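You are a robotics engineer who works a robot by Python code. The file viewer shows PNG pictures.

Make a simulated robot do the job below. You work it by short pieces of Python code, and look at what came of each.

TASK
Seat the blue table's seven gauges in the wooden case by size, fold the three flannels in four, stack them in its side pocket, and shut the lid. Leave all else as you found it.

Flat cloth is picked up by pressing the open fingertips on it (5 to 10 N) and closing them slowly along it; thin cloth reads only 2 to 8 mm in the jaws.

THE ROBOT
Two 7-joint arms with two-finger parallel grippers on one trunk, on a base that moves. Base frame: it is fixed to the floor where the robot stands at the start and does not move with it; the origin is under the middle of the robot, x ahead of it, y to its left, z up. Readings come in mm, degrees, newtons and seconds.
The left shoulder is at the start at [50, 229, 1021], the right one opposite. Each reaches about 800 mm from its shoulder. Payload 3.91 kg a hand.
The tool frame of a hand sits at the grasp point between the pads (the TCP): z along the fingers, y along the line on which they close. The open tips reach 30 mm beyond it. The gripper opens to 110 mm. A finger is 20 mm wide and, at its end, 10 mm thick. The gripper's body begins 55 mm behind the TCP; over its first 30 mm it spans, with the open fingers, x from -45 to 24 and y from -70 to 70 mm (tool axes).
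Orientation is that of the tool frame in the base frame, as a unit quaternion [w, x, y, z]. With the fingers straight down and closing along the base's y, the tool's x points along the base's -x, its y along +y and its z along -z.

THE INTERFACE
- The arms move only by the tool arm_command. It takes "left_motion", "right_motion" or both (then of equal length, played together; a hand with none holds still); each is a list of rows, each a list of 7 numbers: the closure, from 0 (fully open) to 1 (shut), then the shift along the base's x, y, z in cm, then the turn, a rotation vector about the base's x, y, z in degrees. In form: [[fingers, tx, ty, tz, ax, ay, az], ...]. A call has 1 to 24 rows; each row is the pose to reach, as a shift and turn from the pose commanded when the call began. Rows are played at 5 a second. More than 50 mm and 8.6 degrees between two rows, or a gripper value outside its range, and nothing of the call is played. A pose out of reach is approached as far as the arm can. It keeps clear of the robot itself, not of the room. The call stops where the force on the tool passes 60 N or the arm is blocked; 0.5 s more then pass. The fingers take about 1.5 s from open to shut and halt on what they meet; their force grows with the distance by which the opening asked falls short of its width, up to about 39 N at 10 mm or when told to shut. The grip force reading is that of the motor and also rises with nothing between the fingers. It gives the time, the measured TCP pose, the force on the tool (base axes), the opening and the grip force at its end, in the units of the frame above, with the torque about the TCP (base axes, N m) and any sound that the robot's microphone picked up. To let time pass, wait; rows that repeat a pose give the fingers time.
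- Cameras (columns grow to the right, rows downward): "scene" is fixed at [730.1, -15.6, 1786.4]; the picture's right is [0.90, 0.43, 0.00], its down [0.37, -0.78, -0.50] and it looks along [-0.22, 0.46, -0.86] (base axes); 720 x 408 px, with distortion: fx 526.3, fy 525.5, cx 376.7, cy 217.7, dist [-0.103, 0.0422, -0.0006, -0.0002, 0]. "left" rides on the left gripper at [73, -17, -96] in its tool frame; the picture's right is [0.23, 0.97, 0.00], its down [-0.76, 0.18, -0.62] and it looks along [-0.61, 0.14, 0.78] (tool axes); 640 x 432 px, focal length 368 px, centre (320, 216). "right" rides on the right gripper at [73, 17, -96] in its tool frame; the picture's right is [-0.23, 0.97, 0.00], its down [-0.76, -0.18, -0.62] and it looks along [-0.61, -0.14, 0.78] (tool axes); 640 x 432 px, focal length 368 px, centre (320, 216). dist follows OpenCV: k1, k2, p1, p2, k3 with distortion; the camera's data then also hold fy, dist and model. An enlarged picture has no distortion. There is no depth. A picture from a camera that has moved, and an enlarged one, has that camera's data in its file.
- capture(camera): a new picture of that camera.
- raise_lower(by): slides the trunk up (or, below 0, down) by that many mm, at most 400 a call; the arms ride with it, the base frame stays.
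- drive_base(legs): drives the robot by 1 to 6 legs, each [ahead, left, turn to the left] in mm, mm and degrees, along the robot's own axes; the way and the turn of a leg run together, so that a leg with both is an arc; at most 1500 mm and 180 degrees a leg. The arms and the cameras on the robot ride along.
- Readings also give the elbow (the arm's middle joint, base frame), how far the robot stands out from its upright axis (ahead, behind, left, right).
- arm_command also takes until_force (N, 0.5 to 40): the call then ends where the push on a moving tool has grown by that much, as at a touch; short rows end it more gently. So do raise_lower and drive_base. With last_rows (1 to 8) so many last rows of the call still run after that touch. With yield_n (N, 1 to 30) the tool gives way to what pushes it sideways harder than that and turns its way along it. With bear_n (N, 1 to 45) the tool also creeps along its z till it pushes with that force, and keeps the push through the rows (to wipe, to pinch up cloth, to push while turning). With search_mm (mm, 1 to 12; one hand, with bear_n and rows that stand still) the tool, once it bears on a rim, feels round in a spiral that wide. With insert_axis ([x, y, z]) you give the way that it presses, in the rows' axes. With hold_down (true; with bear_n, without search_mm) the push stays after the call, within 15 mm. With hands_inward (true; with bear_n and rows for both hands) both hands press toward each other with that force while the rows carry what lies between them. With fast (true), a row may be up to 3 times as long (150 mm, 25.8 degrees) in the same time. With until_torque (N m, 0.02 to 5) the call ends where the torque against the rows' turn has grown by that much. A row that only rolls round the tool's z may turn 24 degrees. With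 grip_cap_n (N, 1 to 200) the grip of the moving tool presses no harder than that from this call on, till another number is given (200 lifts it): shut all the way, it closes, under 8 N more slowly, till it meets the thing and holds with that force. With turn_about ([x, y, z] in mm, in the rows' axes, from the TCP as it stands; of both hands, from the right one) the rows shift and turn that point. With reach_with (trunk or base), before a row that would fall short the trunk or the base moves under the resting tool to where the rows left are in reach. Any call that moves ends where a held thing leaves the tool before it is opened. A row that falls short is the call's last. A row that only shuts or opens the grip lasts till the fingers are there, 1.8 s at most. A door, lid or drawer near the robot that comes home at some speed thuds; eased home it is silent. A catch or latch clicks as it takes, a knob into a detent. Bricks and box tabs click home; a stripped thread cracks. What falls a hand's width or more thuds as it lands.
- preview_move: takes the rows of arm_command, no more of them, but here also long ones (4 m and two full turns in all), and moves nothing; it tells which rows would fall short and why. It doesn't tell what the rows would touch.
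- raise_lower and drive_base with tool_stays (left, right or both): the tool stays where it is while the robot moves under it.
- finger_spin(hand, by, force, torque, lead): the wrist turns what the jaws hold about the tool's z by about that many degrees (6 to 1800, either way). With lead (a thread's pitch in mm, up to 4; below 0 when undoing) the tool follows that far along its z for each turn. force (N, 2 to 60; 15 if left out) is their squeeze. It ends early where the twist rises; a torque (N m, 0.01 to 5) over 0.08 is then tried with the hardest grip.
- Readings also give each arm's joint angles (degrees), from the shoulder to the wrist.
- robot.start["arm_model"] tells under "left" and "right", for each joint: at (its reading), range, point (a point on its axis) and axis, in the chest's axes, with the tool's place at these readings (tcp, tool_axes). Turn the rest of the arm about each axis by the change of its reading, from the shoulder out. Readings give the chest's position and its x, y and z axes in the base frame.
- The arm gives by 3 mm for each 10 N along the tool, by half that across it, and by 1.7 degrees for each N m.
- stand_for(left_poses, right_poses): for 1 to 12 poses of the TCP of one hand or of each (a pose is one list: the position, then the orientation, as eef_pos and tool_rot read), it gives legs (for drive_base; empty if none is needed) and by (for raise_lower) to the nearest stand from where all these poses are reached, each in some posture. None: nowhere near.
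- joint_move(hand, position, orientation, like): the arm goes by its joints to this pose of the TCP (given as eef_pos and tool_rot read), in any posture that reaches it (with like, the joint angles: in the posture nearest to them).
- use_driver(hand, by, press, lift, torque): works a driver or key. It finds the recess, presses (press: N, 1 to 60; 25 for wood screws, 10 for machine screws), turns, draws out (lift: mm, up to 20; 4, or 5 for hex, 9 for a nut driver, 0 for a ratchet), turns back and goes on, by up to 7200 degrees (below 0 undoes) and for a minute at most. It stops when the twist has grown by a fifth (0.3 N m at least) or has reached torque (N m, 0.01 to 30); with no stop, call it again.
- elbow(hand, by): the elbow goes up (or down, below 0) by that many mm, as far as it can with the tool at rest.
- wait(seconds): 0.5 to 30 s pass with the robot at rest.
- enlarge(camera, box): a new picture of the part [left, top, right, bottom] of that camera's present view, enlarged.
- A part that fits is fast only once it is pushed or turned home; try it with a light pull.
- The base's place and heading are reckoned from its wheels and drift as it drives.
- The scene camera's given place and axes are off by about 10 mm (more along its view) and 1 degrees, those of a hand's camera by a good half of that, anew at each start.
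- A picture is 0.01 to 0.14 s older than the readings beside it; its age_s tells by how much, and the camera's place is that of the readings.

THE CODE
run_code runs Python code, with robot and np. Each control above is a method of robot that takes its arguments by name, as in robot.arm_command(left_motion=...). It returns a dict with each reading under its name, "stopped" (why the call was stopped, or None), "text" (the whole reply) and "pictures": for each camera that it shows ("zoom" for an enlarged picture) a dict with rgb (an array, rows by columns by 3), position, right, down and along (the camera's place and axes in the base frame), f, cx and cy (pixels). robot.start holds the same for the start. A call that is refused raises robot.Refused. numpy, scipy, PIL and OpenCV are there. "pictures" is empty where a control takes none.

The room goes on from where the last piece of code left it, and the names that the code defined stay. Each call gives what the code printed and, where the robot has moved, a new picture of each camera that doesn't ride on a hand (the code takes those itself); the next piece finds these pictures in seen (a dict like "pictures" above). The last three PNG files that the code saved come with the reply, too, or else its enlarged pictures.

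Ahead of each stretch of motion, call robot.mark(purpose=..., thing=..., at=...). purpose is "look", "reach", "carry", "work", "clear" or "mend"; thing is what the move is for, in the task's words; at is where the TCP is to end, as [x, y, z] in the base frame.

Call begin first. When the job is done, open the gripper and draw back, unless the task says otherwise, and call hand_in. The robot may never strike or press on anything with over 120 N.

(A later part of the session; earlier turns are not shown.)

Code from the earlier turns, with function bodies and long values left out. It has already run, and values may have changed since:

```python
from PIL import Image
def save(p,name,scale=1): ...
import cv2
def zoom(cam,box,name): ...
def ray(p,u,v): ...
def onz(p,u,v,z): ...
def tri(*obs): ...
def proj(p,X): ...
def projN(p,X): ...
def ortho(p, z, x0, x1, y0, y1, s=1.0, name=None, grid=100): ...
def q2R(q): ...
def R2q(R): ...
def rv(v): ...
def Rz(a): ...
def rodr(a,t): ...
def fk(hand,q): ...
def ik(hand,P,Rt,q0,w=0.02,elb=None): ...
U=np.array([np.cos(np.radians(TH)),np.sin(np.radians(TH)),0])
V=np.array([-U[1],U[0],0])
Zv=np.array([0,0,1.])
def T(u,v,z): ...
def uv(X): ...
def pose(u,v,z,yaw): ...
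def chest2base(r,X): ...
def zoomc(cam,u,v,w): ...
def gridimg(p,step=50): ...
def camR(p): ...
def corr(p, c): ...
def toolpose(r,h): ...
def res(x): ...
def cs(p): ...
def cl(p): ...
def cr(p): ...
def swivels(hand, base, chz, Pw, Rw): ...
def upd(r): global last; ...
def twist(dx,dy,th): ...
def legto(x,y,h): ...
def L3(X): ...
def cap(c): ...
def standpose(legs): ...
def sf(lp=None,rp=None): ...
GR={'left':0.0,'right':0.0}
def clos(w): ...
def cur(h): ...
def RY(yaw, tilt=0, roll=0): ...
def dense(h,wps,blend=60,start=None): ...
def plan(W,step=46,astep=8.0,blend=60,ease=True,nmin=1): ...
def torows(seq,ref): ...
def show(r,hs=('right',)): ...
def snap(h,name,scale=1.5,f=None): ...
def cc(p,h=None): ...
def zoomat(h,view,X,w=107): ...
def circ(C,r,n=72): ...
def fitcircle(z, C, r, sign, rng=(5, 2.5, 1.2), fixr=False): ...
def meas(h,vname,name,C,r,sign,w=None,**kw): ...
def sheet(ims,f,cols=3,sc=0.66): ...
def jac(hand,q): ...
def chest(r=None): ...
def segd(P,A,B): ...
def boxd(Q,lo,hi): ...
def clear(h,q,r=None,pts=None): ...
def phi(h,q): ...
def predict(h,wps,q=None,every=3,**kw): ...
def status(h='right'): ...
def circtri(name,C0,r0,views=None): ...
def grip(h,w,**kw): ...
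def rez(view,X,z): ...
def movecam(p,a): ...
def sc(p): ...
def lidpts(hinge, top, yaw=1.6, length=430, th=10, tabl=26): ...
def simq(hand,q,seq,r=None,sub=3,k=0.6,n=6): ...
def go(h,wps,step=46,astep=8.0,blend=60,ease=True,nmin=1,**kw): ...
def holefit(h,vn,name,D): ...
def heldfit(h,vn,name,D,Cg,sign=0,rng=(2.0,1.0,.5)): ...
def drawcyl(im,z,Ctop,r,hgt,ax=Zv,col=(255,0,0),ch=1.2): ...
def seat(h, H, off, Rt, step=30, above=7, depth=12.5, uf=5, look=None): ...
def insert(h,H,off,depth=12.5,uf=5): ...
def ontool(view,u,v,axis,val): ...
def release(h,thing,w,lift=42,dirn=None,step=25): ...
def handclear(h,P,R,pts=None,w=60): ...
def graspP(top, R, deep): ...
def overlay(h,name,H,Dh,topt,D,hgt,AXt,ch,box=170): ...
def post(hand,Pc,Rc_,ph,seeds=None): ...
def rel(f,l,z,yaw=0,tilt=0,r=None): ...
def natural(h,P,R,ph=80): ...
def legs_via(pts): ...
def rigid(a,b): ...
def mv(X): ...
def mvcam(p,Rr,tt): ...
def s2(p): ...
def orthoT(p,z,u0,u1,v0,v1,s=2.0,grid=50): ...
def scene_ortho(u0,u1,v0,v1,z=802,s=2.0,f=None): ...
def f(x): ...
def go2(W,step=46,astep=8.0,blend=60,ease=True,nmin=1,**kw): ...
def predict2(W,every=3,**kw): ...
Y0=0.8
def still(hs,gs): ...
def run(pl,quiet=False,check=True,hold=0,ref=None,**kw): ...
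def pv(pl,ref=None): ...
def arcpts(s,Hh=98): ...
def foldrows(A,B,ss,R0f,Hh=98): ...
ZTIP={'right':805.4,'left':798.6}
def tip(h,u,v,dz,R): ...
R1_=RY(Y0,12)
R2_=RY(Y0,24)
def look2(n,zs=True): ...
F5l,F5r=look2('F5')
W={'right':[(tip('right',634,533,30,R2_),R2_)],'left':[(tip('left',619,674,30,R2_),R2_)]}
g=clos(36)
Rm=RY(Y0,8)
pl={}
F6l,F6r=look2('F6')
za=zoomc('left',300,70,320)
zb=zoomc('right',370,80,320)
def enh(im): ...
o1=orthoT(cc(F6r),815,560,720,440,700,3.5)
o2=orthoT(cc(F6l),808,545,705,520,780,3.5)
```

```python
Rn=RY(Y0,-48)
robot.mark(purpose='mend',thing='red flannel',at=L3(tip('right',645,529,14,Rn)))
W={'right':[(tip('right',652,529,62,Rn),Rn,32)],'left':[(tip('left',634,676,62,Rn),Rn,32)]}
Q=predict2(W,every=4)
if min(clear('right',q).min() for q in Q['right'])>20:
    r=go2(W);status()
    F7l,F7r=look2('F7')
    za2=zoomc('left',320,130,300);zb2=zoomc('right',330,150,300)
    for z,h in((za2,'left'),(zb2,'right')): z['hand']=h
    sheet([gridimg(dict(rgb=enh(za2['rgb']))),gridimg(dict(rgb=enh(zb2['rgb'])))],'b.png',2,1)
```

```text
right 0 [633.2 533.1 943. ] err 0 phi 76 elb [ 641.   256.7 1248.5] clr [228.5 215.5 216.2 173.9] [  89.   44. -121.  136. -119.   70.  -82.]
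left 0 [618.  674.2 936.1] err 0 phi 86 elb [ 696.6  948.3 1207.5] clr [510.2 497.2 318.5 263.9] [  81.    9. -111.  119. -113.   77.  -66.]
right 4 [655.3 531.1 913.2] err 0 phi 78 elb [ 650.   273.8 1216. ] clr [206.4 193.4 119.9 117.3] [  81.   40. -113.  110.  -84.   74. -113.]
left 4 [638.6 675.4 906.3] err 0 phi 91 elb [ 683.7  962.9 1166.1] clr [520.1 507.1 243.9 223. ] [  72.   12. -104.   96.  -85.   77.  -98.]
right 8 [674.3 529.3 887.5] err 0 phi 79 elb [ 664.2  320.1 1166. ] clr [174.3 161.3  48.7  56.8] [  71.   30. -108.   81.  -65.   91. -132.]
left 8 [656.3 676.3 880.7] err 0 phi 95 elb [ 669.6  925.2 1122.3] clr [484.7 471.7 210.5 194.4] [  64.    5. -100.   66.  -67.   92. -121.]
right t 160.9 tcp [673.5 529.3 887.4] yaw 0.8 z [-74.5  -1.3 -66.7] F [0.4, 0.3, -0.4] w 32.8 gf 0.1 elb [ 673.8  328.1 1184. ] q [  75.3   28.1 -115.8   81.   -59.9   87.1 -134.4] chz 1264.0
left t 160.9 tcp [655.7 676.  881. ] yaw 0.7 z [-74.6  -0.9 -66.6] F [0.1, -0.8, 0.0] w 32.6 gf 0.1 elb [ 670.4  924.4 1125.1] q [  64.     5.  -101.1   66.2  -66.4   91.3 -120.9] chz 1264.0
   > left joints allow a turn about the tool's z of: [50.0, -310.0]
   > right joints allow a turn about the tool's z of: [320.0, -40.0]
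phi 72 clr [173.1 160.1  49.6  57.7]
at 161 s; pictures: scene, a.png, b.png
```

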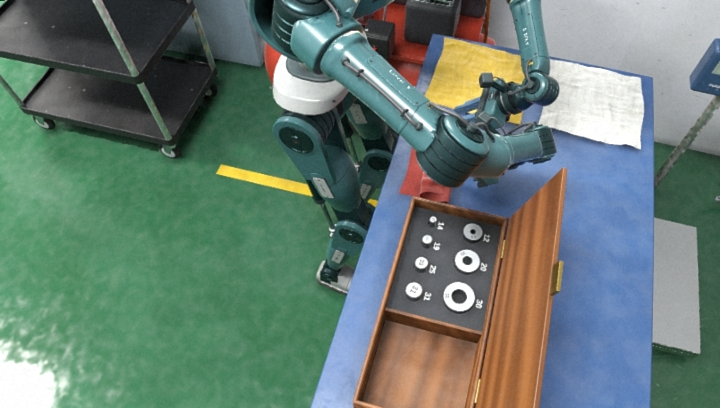

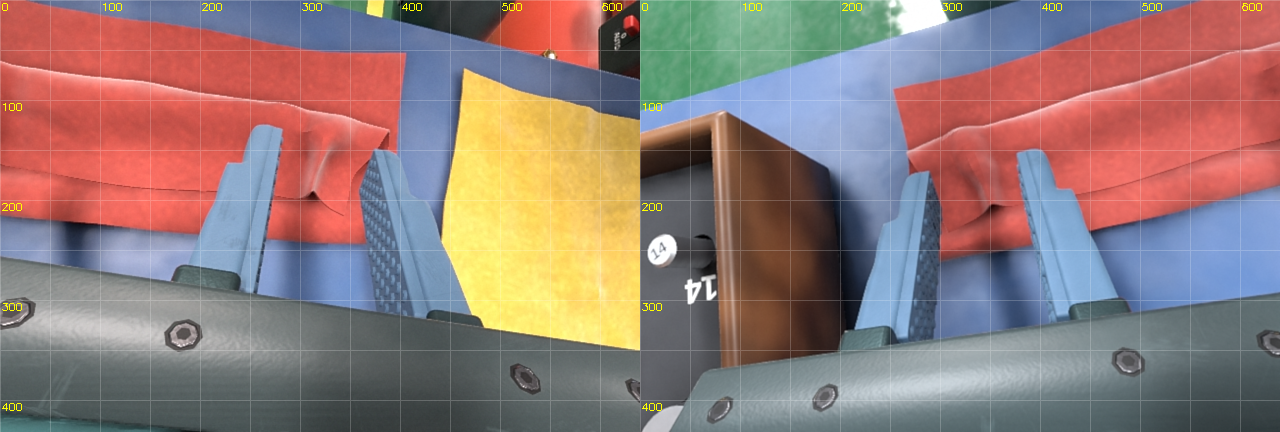

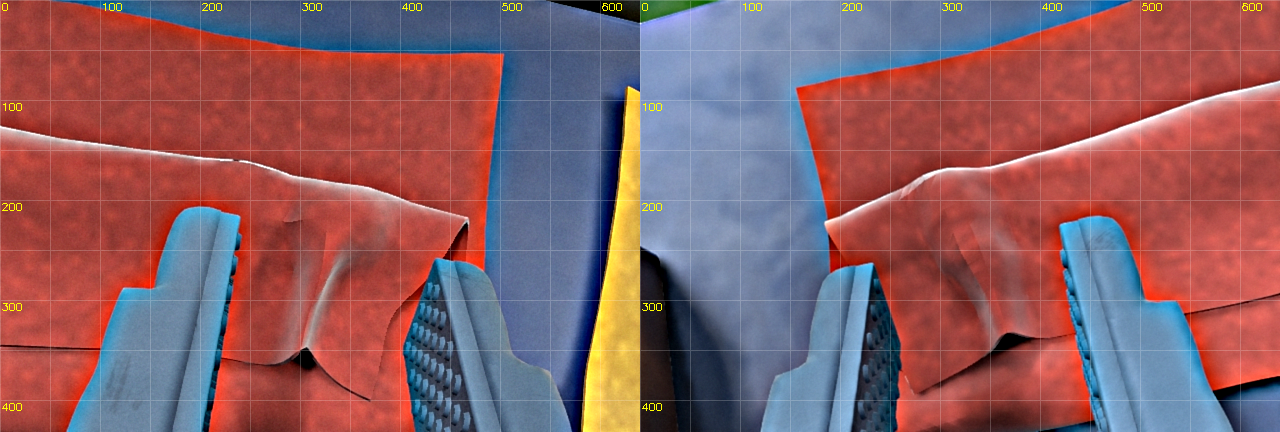

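```python
for nm,a,pa,b,pb in(('L crest',za,(369,156),za2,(306,347)),('L base',za,(330,135),za2,(283,363)),('L foldend',za,(554,20),za2,(468,218)),('R crest',zb,(232,200),zb2,(370,333)),('R corner',zb,(166,236),zb2,(277,394)),('R base',zb,(265,181),zb2,(412,337)),('R foldend',zb,(57,90),zb2,(185,222))):
    X,e=tri((cc(a),*pa),(cc(b),*pb));print(nm,uv(X),e)
print('NR',uv(tri((cc(F5r),150,31),(cc(zb2),156,87))[0]),'NL',uv(onz(cc(za2),503,54,800)),'yellow NR',uv(onz(cc(F7l),464,68,800)))
print('crease R',uv(tri((cc(F6r),268,142),(cc(F7r),299,259))[0]))
```

```text
L crest [634.7 677.1 815.1] [1.8, 1.8]
L base [636.9 669.2 804.6] [5.9, 5.9]
L foldend [590.4 714.9 806.5] [0.6, 0.6]
R crest [651.3 529.7 820.2] [0.7, 0.7]
R corner [661.6 504.8 815.1] [0.3, 0.3]
R base [652.4 539.9 811. ] [0.2, 0.2]
R foldend [610.8 486.4 813.3] [0.9, 0.9]
NR [565.3 480.9 805.4] NL [537.2 720.7 800. ] yellow NR [537.  758.3 800. ]
crease R [674.3 490.3 816.1]
at 161 s; pictures: none, as the robot has not moved
```

```python
APX=np.array([-10,0,30.])
def apex(X,R): return X-R@APX
aR=T(644,529.5,811.5);aL=T(627.5,677,805.5)
r=go2({'right':[(apex(aR,Rn)+[0,0,4],Rn,24)],'left':[(apex(aL,Rn)+[0,0,4],Rn,24)]},step=24,quiet=True)
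pl={'right':[(apex(aR,Rn),Rn,clos(24))]*2,'left':[(apex(aL,Rn),Rn,clos(24))]*2}
for w,dv in((18,1),(12,2.5),(6,4),(0,5),(0,5)):
    pl['right'].append((apex(aR,Rn)+V*dv,Rn,clos(w)));pl['left'].append((apex(aL,Rn)-V*dv,Rn,clos(w)))
r=run(pl)
F8l,F8r=look2('F8')
za3=zoomc('left',320,160,220);zb3=zoomc('right',330,180,220)
sheet([enh(za3['rgb']),enh(zb3['rgb'])],'b.png',2,1)
```

```text
right t 163.6 tcp [659.7 534.6 839.5] yaw 0.7 z [-74.   -1.  -67.2] F [0.5, 0.3, -0.6] w 1.9 gf 33.0 elb [ 671.6  343.9 1158.1] q [  70.5   24.9 -118.3   76.4  -61.2   82.3 -136.8] chz 1263.2
left t 163.6 tcp [643.9 672.4 833.2] yaw 0.8 z [-74.5  -0.8 -66.8] F [0.3, -0.5, 0.1] w 2.0 gf 38.9 elb [ 657.2  907.  1100. ] q [  59.1    2.  -103.1   59.4  -69.    88.7 -124.9] chz 1263.2
   > left joints allow a turn about the tool's z of: [50.0, -310.0]
   > right joints allow a turn about the tool's z of: [320.0, -40.0]
at 164 s; pictures: scene, a.png, b.png
```

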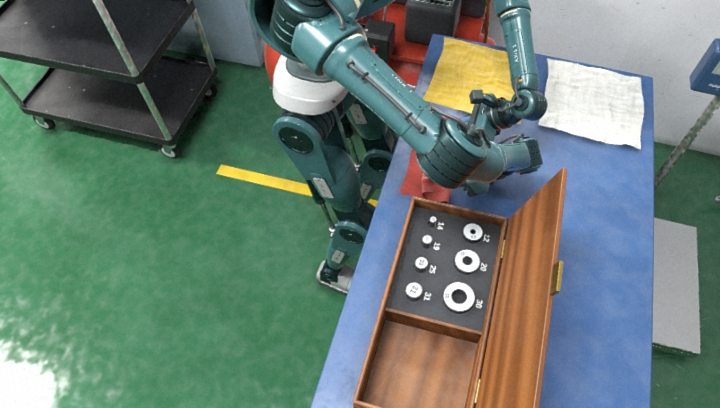

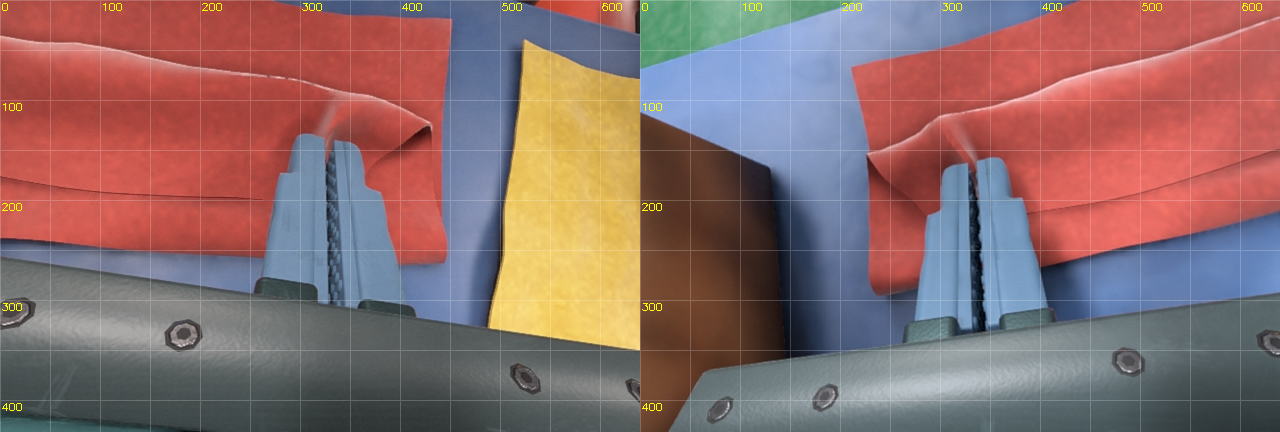

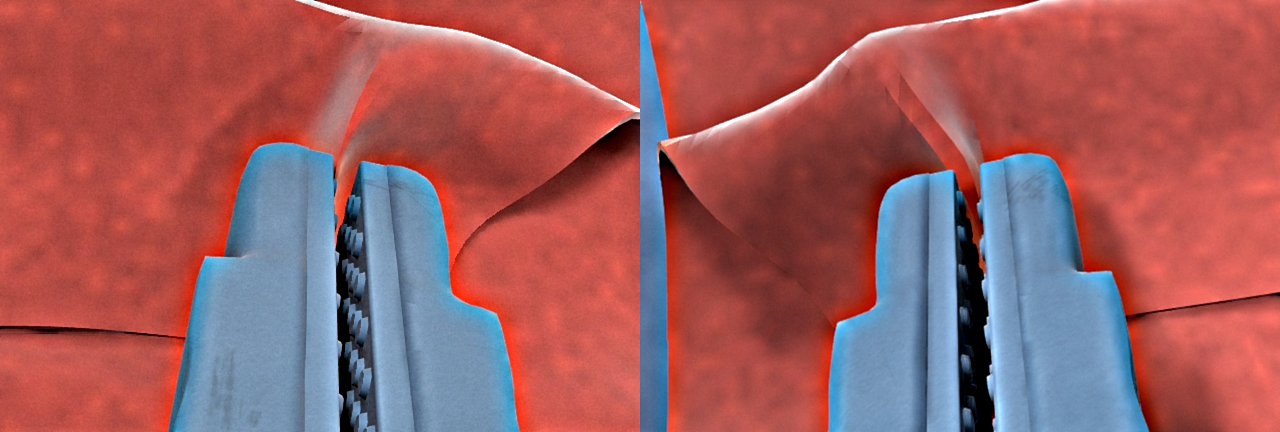

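```python
GR['left']=GR['right']=1.0
piv={'right':T(608,534.5,811.5),'left':T(588,672.4,805.5)};r0={'right':36,'left':39.5}
pl={h:[] for h in piv}
for s in np.linspace(0,1,12)[1:]:
    th=np.radians(118*s);Rr=RY(Y0,-48+68*s)
    for h in piv:
        rad=r0[h]+8*s;pl[h].append((apex(piv[h]+U*rad*np.cos(th)+Zv*rad*np.sin(th),Rr),Rr,1.0))
r=run(pl)
if r:
    F9l,F9r=look2('F9')
    zs=zoomc('scene',440,160,160);save(zs,'b.png')
```

```text
PREVIEW: left hand would fall short: row 10, 11 (row 10: the arm would meet the robot's body; short by 11.0 mm and 5.0 degrees; no clear posture reaches the last pose from here; it does with the base -71.0 mm ahead and 71.0 to the left; it does with the tool turned by [-5.0, 30.0, 0.0] degrees about the base axes; with reach_with the robot looks for a place from which the rows are in reach)
right hand would fall short: row 11 (row 11: the arm would meet the robot's body; short by 14.0 mm and 7.0 degrees; the last pose is in reach with the trunk moved by -450.0 mm; with reach_with the robot looks for a place from which the rows are in reach)
at 164 s; pictures: scene
```

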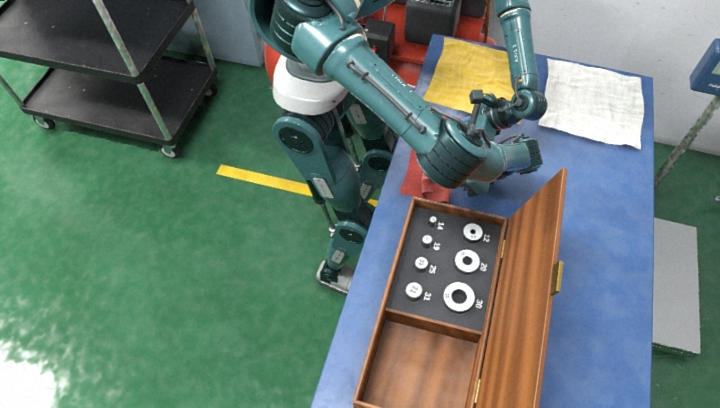

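```python
def swing(thend,tilts,n=11):
    pl={h:[] for h in piv}
    for s in np.linspace(0,1,n+1)[1:]:
        th=np.radians(thend*s)
        for h in piv:
            Rr=RY(Y0,-48+(48+tilts[h])*s);rad=r0[h]+8*s;pl[h].append((apex(piv[h]+U*rad*np.cos(th)+Zv*rad*np.sin(th),Rr),Rr,1.0))
    return pl
def okpv(pl): return 'every row is in reach' in robot.preview_move(**{h+'_motion':torows(pl[h],cur(h)) for h in pl})['text']
for thend in(100,112,124):
    print(thend,{h:max([t for t in range(-16,24,3) if okpv({h:swing(thend,{'left':t,'right':t})[h]})] or [None]) for h in piv})
```

```text
100 {'right': 17, 'left': 8}
112 {'right': 11, 'left': 5}
124 {'right': 8, 'left': -1}
at 164 s; pictures: scene
```

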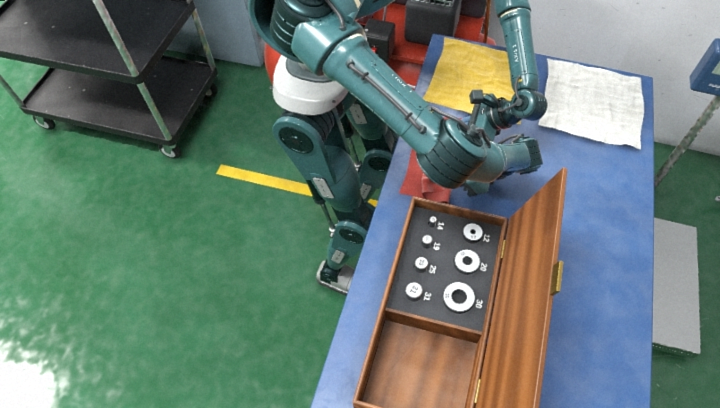

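```python
r=run(swing(112,{'left':4,'right':10}))
F9l,F9r=look2('F9')
zs=zoomc('scene',440,160,160);save(zs,'b.png')
```

```text
right t 166.9 tcp [576.5 534.2 879.9] yaw 0.8 z [ 17.4   0.6 -98.5] F [0.4, -0.2, 0.8] w 1.9 gf 32.5 elb [ 642.6  274.5 1184.1] q [  74.7   39.  -130.   138.3 -147.4   73.9  -64. ] chz 1262.8
left t 166.9 tcp [558.  672.1 879.2] yaw 1.0 z [  7.2  -0.3 -99.7] F [0.6, -0.3, -0.3] w 2.0 gf 39.5 elb [ 685.8  812.9 1292.9] q [  98.9  -17.  -137.3  119.3 -114.6   46.1  -35.7] chz 1262.8
   > left joints allow a turn about the tool's z of: [0.0, -270.0]
   > right joints allow a turn about the tool's z of: [280.0, -120.0]
at 167 s; pictures: scene, a.png, b.png
```

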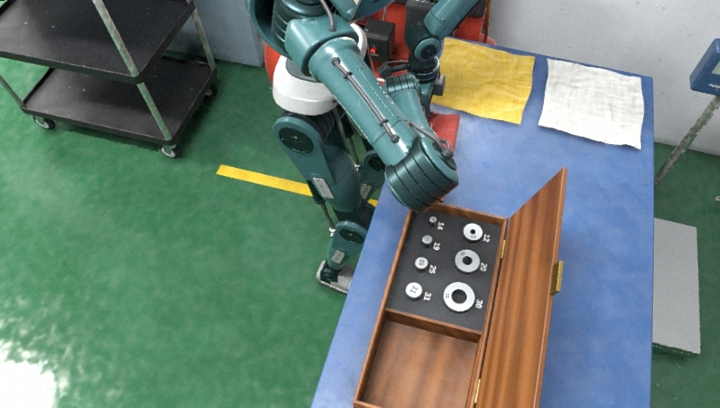

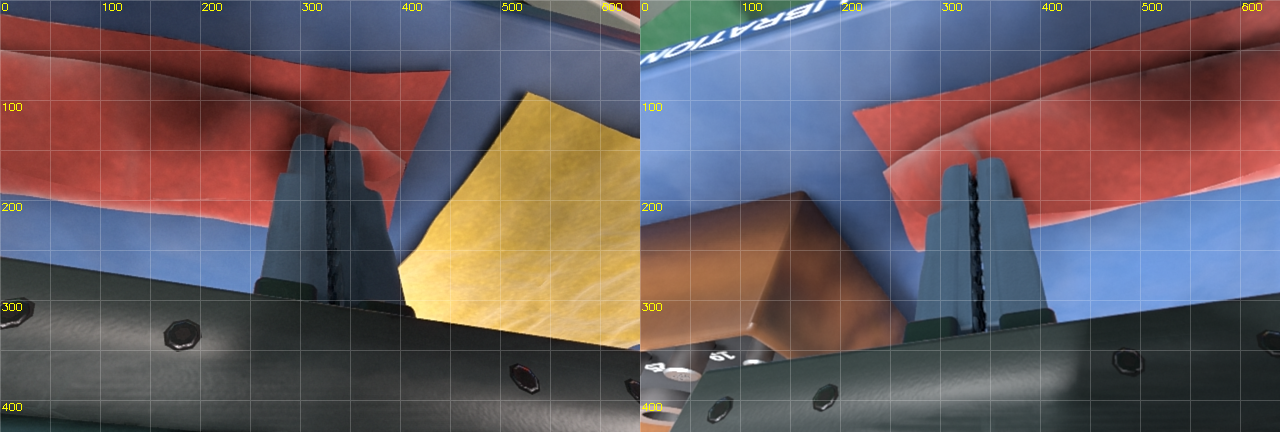

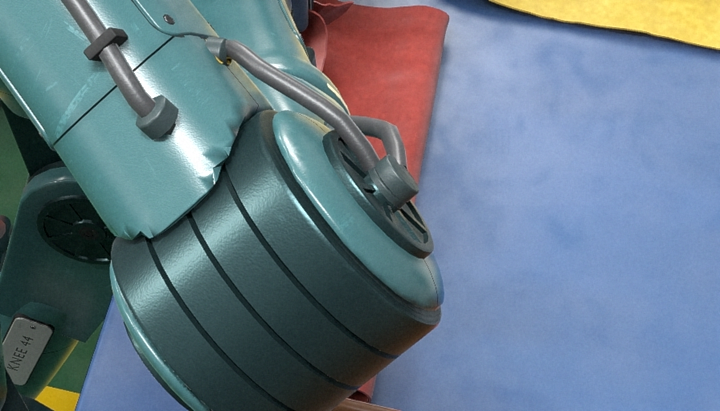

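```python
print('crease',[uv(onz(s2(zs),*p,812))[:2] for p in((447,20),(420,200),(372,400))])
pl={}
for h,t0 in(('right',10),('left',4)):
    P,R=cur(h);a0=P+R@APX;seq=[]
    for du,dz,dt,w in((-3,4,-2,0),(-8,9,-5,0),(-13,15,-7,14),(-16,32,-9,30),(-12,62,-14,40),(0,92,-22,44)):
        Rr=RY(Y0,t0+dt);seq.append((apex(a0+U*du+Zv*dz,Rr),Rr,clos(w)))
    pl[h]=seq
r=run(pl)
if r:
    F10l,F10r=look2('F10')
    o1=orthoT(cc(F10r),809,510,720,440,700,2.5);o2=orthoT(cc(F10l),802,495,705,520,780,2.5)
    Image.fromarray(np.hstack([enh(o2),enh(o1)])).save('b.png')
```

```text
crease [array([657.4, 733.7]), array([669.2, 609.2]), array([672.6, 481.7])]
right t 169.5 tcp [588.2 534.5 974.7] yaw 0.6 z [-21.2  -0.5 -97.7] F [0.4, -0.1, 0.5] w 44.0 gf 0.1 elb [ 634.   248.9 1250. ] q [  89.    45.7 -114.1  136.8  -96.4   73.4  -89.3] chz 1262.4
left t 169.5 tcp [569.6 672.4 973.1] yaw 0.6 z [-31.1   0.1 -95. ] F [0.2, -0.7, 0.0] w 44.4 gf 0.0 elb [ 700.7  924.1 1300.8] q [  99.     4.6 -118.9  117.1  -74.3   56.1  -79.7] chz 1262.4
   > left joints allow a turn about the tool's z of: [90.0, -220.0]
   > right joints allow a turn about the tool's z of: [260.0, -80.0]
at 170 s; pictures: scene, a.png, b.png
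```

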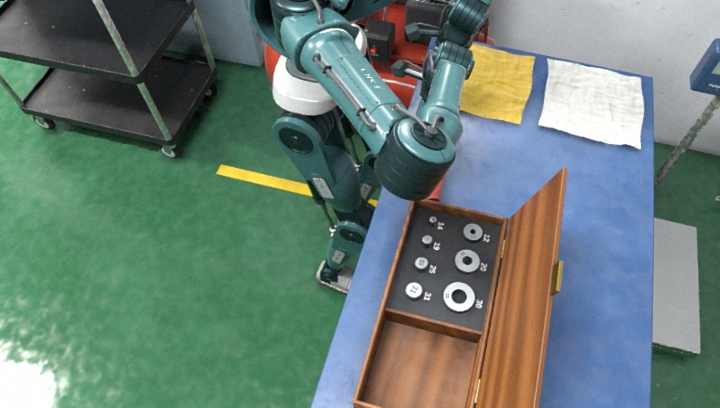

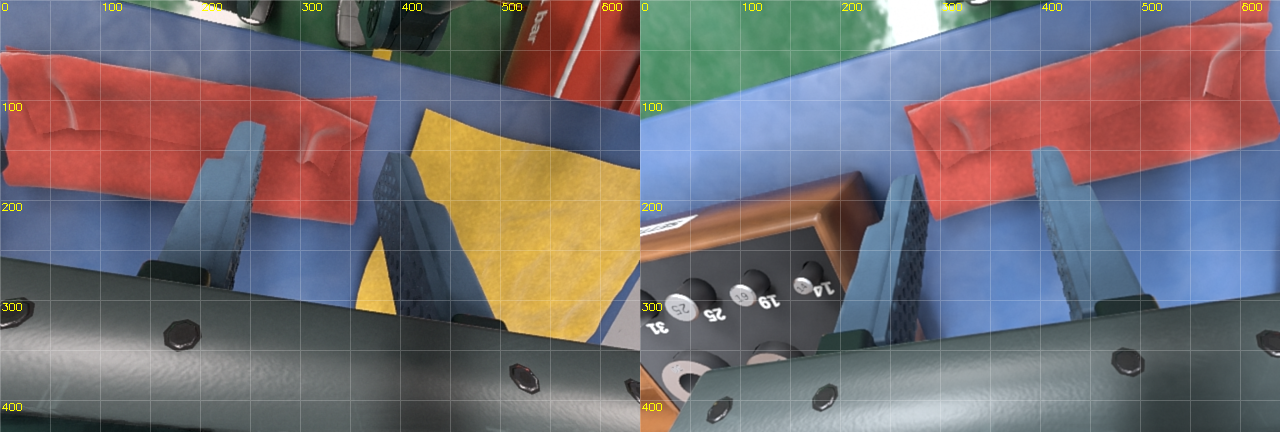

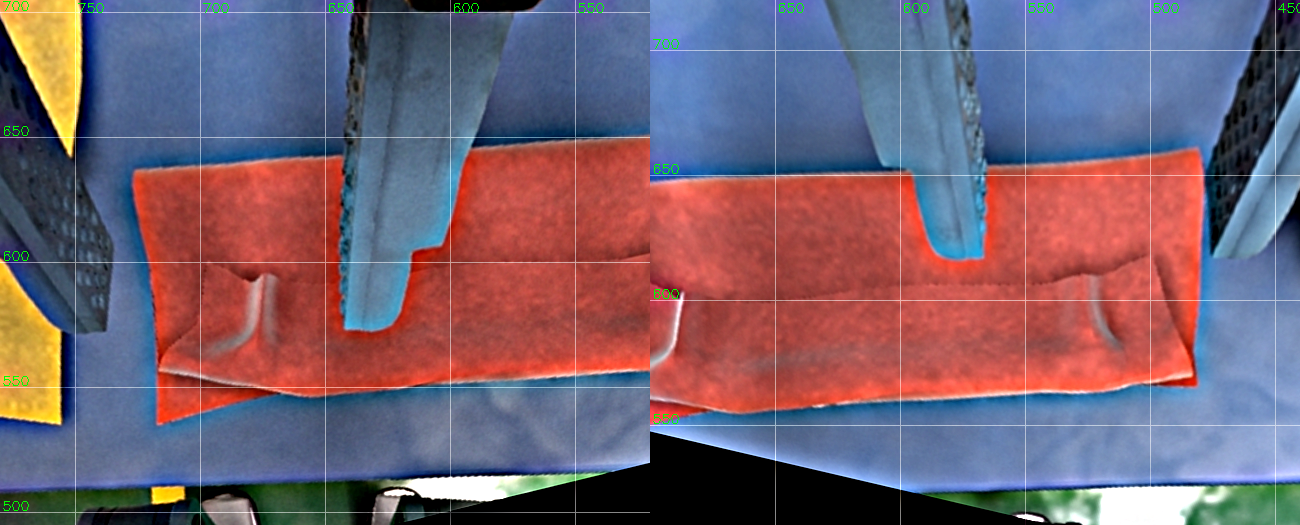

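```python
Rv=RY(Y0)
robot.mark(purpose='mend',thing='red flannel',at=L3(tip('right',804,524,0,Rv)))
nR=tip('right',596,523.5,6,Rv);nL=tip('left',581,674,6.7,Rv)
r=go2({'right':[(nR+[0,0,22],Rv,30)],'left':[(nL+[0,0,22],Rv,30)]},step=40)
if r:
    F11l,F11r=look2('F11')
    za=zoomc('left',320,150,220);zb=zoomc('right',330,170,220)
    for z,h in((za,'left'),(zb,'right')): z['hand']=h
    ims=[]
    for z,X in((za,T(591,674,815)),(zb,T(606,524,820))):
        im=gridimg(dict(rgb=enh(z['rgb'])));u_,v_=proj(cc(z),X);cv2.circle(im,(int(u_),int(v_)),4,(0,255,0),-1);ims.append(im)
    sheet(ims,'b.png',2,1)
```

```text
right t 171.5 tcp [596.2 523.  864.3] yaw 1.0 z [  -0.4   -0.4 -100. ] F [0.5, -0.5, 0.4] w 29.1 gf 0.1 elb [ 630.3  257.6 1190. ] q [  74.7   43.1 -124.7  129.8 -130.5   65.8  -80.6] chz 1263.8
left t 171.5 tcp [581.5 674.1 857.8] yaw 0.9 z [   0.4   -0.2 -100. ] F [0.1, -0.7, -0.2] w 29.4 gf 0.1 elb [ 700.8  877.7 1234. ] q [  86.9   -4.5 -132.5  112.6 -112.8   53.1  -54.2] chz 1263.8
   > left joints allow a turn about the tool's z of: [130.0, -280.0]
   > right joints allow a turn about the tool's z of: [310.0, -110.0]
at 172 s; pictures: scene, a.png, b.png
```

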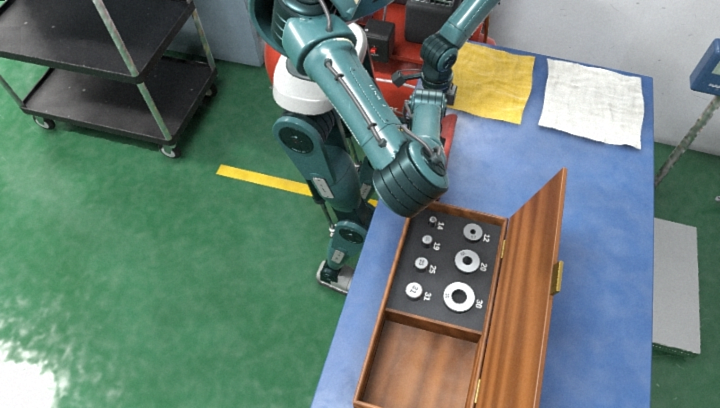

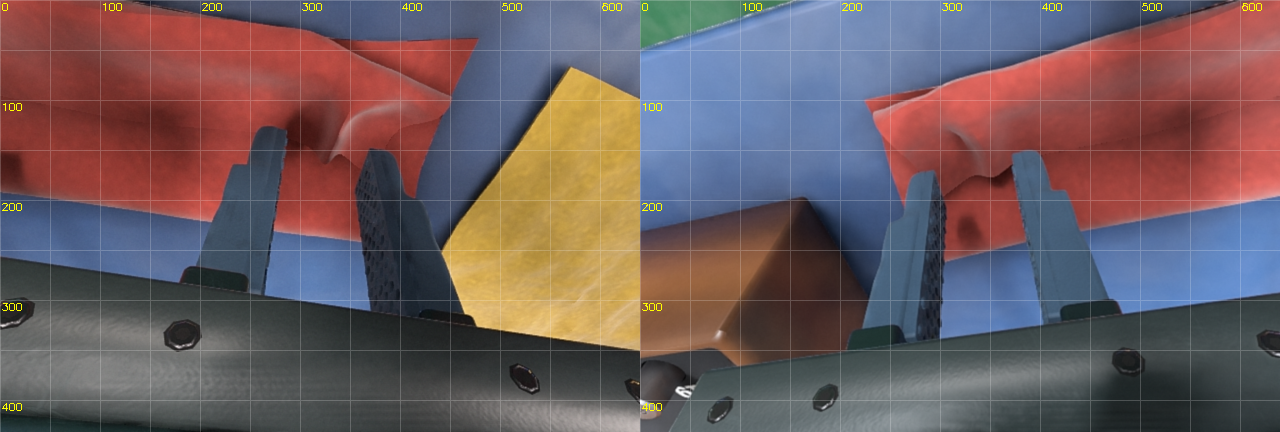

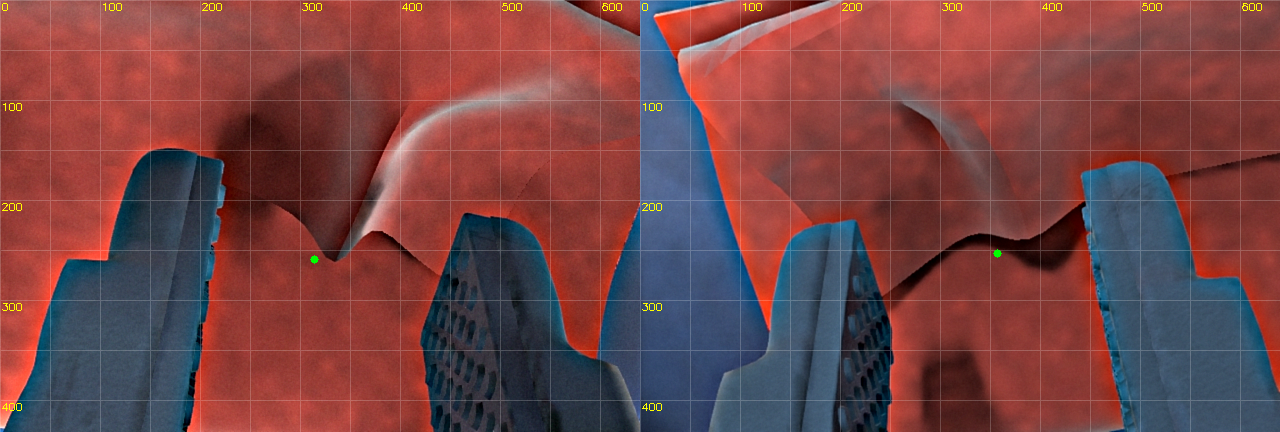

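```python
nR=tip('right',594,525,5.0,Rv);nL=tip('left',580,676,6.0,Rv)
pl={'right':[(nR+[0,0,8],Rv,clos(26)),(nR,Rv,clos(26)),(nR,Rv,clos(26))],'left':[(nL+[0,0,8],Rv,clos(26)),(nL,Rv,clos(26)),(nL,Rv,clos(26))]}
for w,dv in((19,1.5),(12,3),(6,4.5),(0,5.5),(0,5.5)):
    pl['right'].append((nR+V*dv,Rv,clos(w)));pl['left'].append((nL-V*dv,Rv,clos(w)))
r=run(pl)
if min(r['left_grip_width'],r['right_grip_width'])>1.0 and max(r['left_grip_width'],r['right_grip_width'])<5:
    GR['left']=GR['right']=1.0
    W={}
    for h,(u0,v0) in dict(right=(594,530.5),left=(580,670.5)).items():
        W[h]=[(tip(h,u0+14,v0,55,Rv),Rv),(tip(h,u0+62,v0,98,Rv),Rv)]
    r=go2(W,step=24,blend=30)
F12l,F12r=look2('F12')
```

```text
right t 173.3 tcp [593.6 530.5 840.4] yaw 1.0 z [   0.2    0.6 -100. ] F [0.0, -0.2, 0.4] w 2.2 gf 39.5 elb [ 633.1  267.2 1173.2] q [  71.1   40.8 -125.1  126.3 -133.9   64.   -79.2] chz 1263.3
left t 173.3 tcp [580.1 670.  833.8] yaw 0.9 z [  -0.6   -0.2 -100. ] F [0.1, -0.6, 0.0] w 2.2 gf 37.3 elb [ 695.9  883.3 1202.2] q [  81.    -3.4 -132.   108.7 -115.5   55.1  -56.6] chz 1263.3
   > left joints allow a turn about the tool's z of: [130.0, -280.0]
   > right joints allow a turn about the tool's z of: [310.0, -110.0]
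right t 175.1 tcp [656.4 530.9 934.3] yaw 0.7 z [   0.6   -0.2 -100. ] F [0.3, -0.5, 0.5] w 2.2 gf 39.0 elb [ 639.1  254.9 1241. ] q [  86.6   44.  -117.8  128.7 -112.2   68.7  -90.1] chz 1263.9
left t 175.1 tcp [641.5 670.7 927.5] yaw 0.9 z [   0.8   -0.3 -100. ] F [0.0, -0.6, -0.2] w 2.2 gf 36.7 elb [ 702.9  918.6 1275.9] q [  94.2    3.5 -122.4  112.   -99.4   58.7  -70.2] chz 1263.9
   > left joints allow a turn about the tool's z of: [100.0, -250.0]
   > right joints allow a turn about the tool's z of: [290.0, -90.0]
at 175 s; pictures: scene, a.png
```

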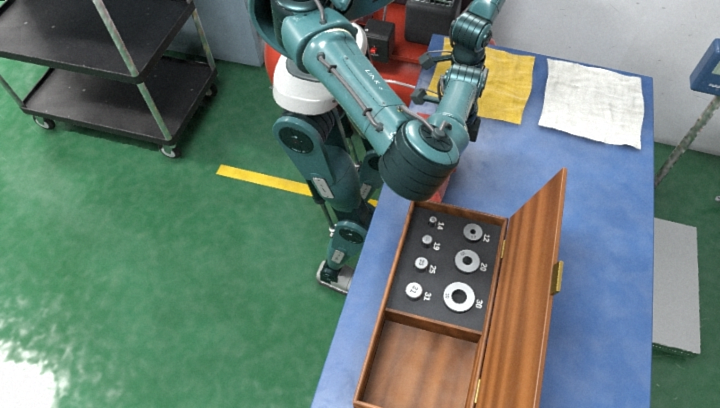

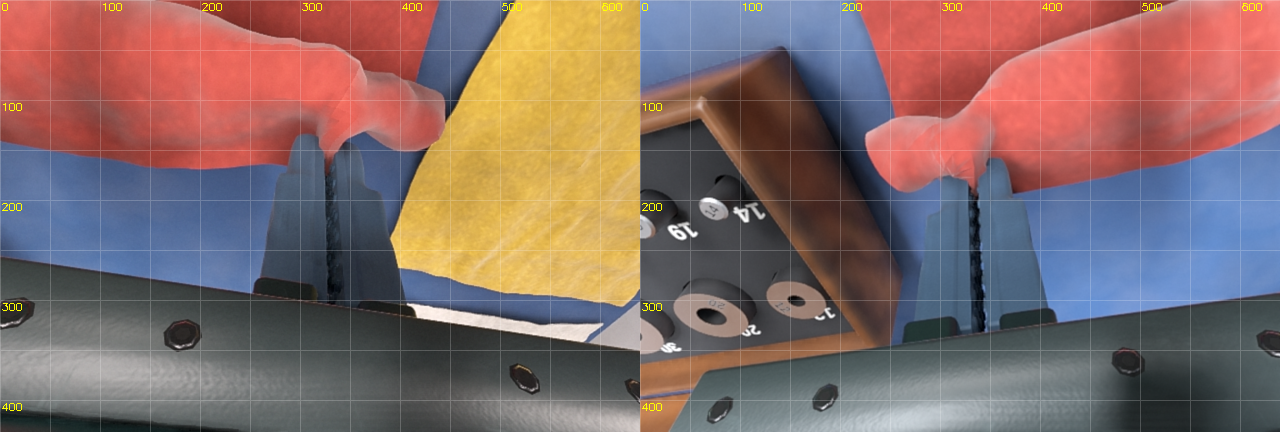

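```python
W={}
for h,(u0,v0) in dict(right=(594,530.5),left=(580,670.5)).items():
    W[h]=[(tip(h,u0+150,v0,92,Rv),Rv),(tip(h,u0+204,v0,34,Rv),Rv),(tip(h,u0+220,v0,3,Rv),Rv)]
r=go2(W,step=26,blend=35);status()
F13l,F13r=look2('F13')
im,zp=scene_ortho(500,880,430,800,s=2.2,f='b.png')
```

```text
right t 177.4 tcp [813.9 530.4 838.1] yaw 0.7 z [  -0.6    0.4 -100. ] F [0.3, -0.1, 1.0] w 2.2 gf 39.5 elb [ 672.7  320.2 1191.1] q [  76.6   29.7 -114.9   83.4  -99.1   57.7 -120.8] chz 1263.3
left t 177.4 tcp [800.1 670.8 831. ] yaw 0.7 z [   0.     0.6 -100. ] F [0.3, -0.6, 0.1] w 2.2 gf 36.5 elb [ 694.6  893.5 1191.2] q [  78.6   -1.2 -123.3   66.5  -87.9   55.6 -109.7] chz 1263.3
   > left joints allow a turn about the tool's z of: [60.0, -290.0]
   > right joints allow a turn about the tool's z of: [300.0, -50.0]
phi 73 clr [178.  165.   49.9  35.6]
at 177 s; pictures: scene, a.png, b.png
```

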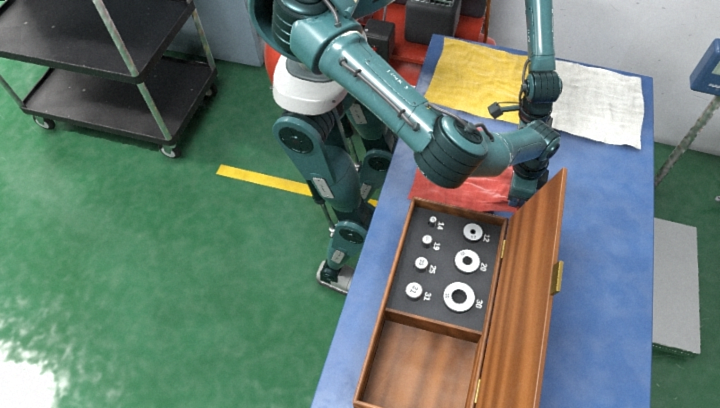

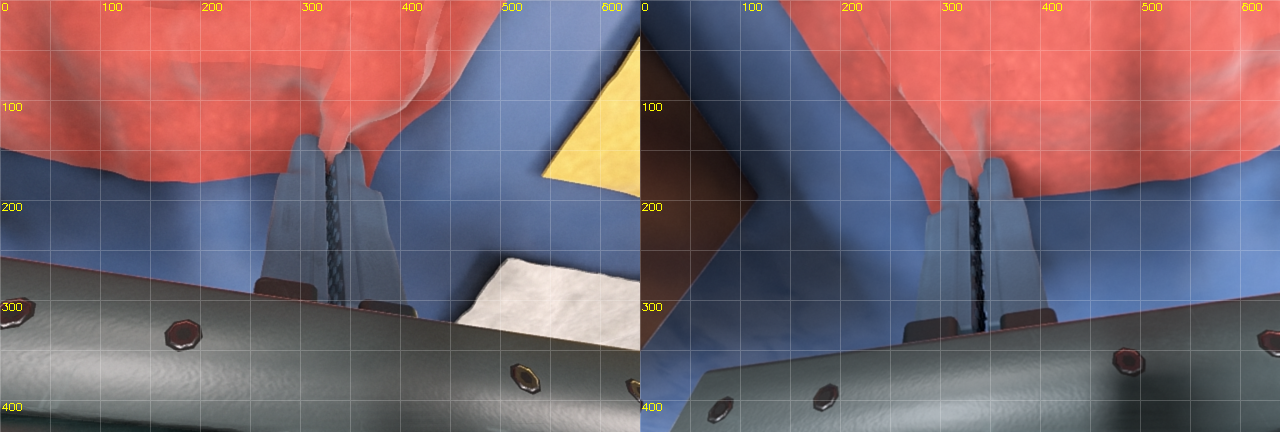

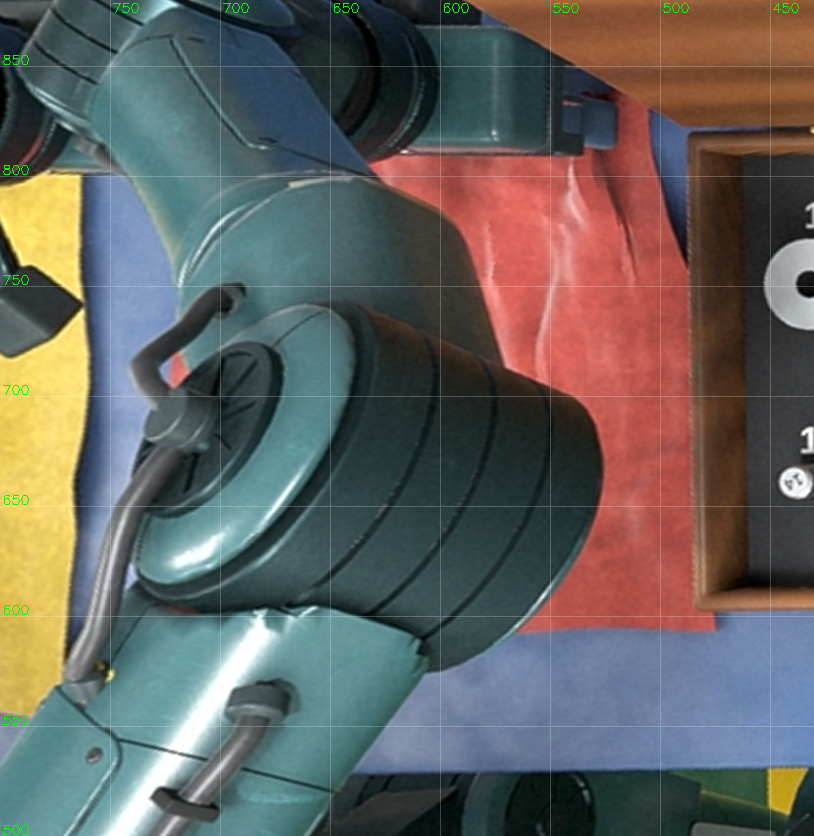

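```python
def shiftrow(g,d): return [float(g)]+[float(a) for a in np.round(d/10,3)]+[0,0,0]
ws=[0,0,0,8,14,20,26,32,32]
r=upd(robot.arm_command(right_motion=[shiftrow(clos(w),-V*w/2) for w in ws],left_motion=[shiftrow(clos(w),V*w/2) for w in ws],bear_n=4));show(r,('right','left'))
GR['left']=GR['right']=clos(32)
F14l,F14r=look2('F14')
```

```text
right t 179.5 tcp [813.5 515.1 835.3] yaw 0.7 z [   0.     0.6 -100. ] F [-0.6, 0.7, 4.6] w 32.5 gf 0.0 elb [ 666.9  310.9 1191. ] q [  76.4   31.7 -115.1   83.8  -99.5   56.8 -122.2] chz 1263.3
left t 179.5 tcp [799.6 686.  828.2] yaw 0.4 z [  -0.4   -0.6 -100. ] F [0.4, -2.0, 3.3] w 31.6 gf 0.0 elb [ 694.9  907.9 1192.1] q [  78.7    1.5 -123.6   68.6  -88.5   54.3 -110.6] chz 1263.3
   > left joints allow a turn about the tool's z of: [60.0, -280.0]
   > right joints allow a turn about the tool's z of: [300.0, -50.0]
at 180 s; pictures: scene, a.png
```

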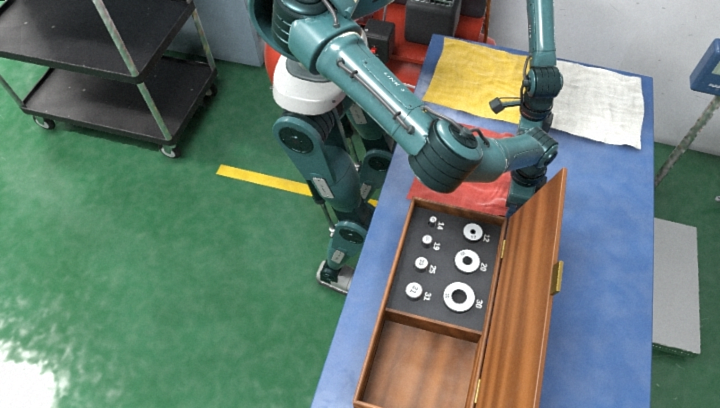

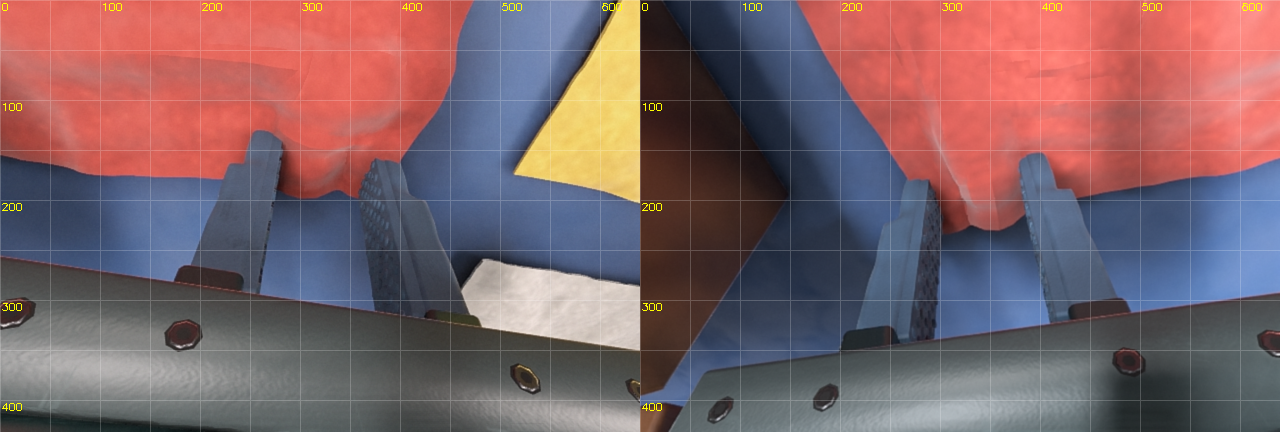

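```python
ws=[32,37,42,42]
r=upd(robot.arm_command(right_motion=[shiftrow(clos(w),-V*(w-32)/2) for w in ws],left_motion=[shiftrow(clos(w),V*(w-32)/2) for w in ws],bear_n=4))
GR['left']=GR['right']=clos(42)
Rq=RY(Y0-90,6);RqL=RY(Y0-90,0)
robot.mark(purpose='reach',thing='red flannel',at=L3(tip('right',708,492,0,Rq)))
PR_,RR_=cur('right');PL_,RL_=cur('left')
W={'right':[(PR_+T(-4,4,40),RY(Y0),42),(tip('right',708,497,80,Rq),Rq,42)],'left':[(PL_+T(-4,0,40),RY(Y0),42),(tip('left',692,706,80,RqL),RqL,42)]}
Q=predict2(W,every=4,blend=20)
r=go2(W,blend=20)
if r:
    F15l,F15r=look2('F15')
    o1=orthoT(cc(F15r),806,540,880,430,640,2.2);o2=orthoT(cc(F15l),799,540,880,560,790,2.2)
    im,zp=scene_ortho(540,880,440,780,s=2.2)
    Image.fromarray(np.hstack([o2,o1,im])).save('b.png')
```

```text
right 0 [810.6 512.2 858.5] err 0 phi 74 elb [ 663.2  299.5 1202.1] clr [191.6 178.6  45.6  18.3] [  78.   34. -114.   88. -100.   60. -121.]
left 0 [797.6 691.  851.5] err 0 phi 68 elb [ 697.5  922.4 1205.1] clr [485.5 472.5 224.5 197.5] [  81.    4. -121.   74.  -90.   57. -108.]
right 4 [778.5 509.7 887.3] err 0 phi 79 elb [ 648.1  275.1 1205.8] clr [203.9 190.9  78.   40.1] [  78.   40. -109.  100. -107.   67.  -87.]
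left 4 [764.7 695.5 880.4] err 0 phi 73 elb [ 697.1  950.  1215.5] clr [513.5 500.5 239.6 205.6] [  83.    9. -117.   87.  -96.   61. -127.]
right 8 [745.1 505.2 900.5] err 0 phi 83 elb [ 633.8  259.  1198.5] clr [213.1 200.1 108.4  65. ] [  76.   43. -105.  109. -112.   73.  -52.]
left 8 [730.3 700.5 893.7] err 0 phi 75 elb [ 695.3  966.2 1220.1] clr [530.1 517.1 258.5 233.4] [  84.   12. -116.   96. -100.   64. -149.]
right 12 [711.7 500.6 913.7] err 0 phi 87 elb [ 621.4  247.2 1191.9] clr [222.3 209.3 137.1  75.5] [  73.   46. -102.  116. -114.   80.  -18.]
left 12 [695.9 705.4 907.1] err 0 phi 75 elb [ 695.3  973.7 1232.8] clr [540.2 527.2 280.5 251. ] [  86.   14. -117.  105. -102.   64. -172.]
right 13 [708.  500.1 915.2] err 0 phi 87 elb [ 620.   246.  1191.2] clr [223.4 210.4 140.1  75.9] [  72.   47. -102.  117. -114.   80.  -15.]
left 13 [692.  706.  908.6] err 0 phi 74 elb [ 695.9  972.8 1237.1] clr [540.3 527.3 283.2 253. ] [  87.   14. -118.  106. -102.   63. -172.]
right t 184.0 tcp [708.6 499.5 913.4] yaw -89.1 z [ -0.2 -10.5 -99.5] F [0.4, -0.4, 0.5] w 41.7 gf 0.1 elb [ 631.4  251.3 1216. ] q [  79.2   45.  -110.3  116.6 -111.7   74.9  -12.7] chz 1266.4
left t 184.0 tcp [692.1 707.3 906.7] yaw -89.0 z [   0.3   -0.  -100. ] F [0.2, -0.6, 0.1] w 41.8 gf 0.0 elb [ 701.3  950.5 1272.8] q [  93.4    9.2 -126.5  105.9  -97.6   54.6 -172. ] chz 1266.4
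   > left joints allow a turn about the tool's z of: [0.0, -360.0]
   > right joints allow a turn about the tool's z of: [190.0, -160.0]
at 184 s; pictures: scene, a.png, b.png
```

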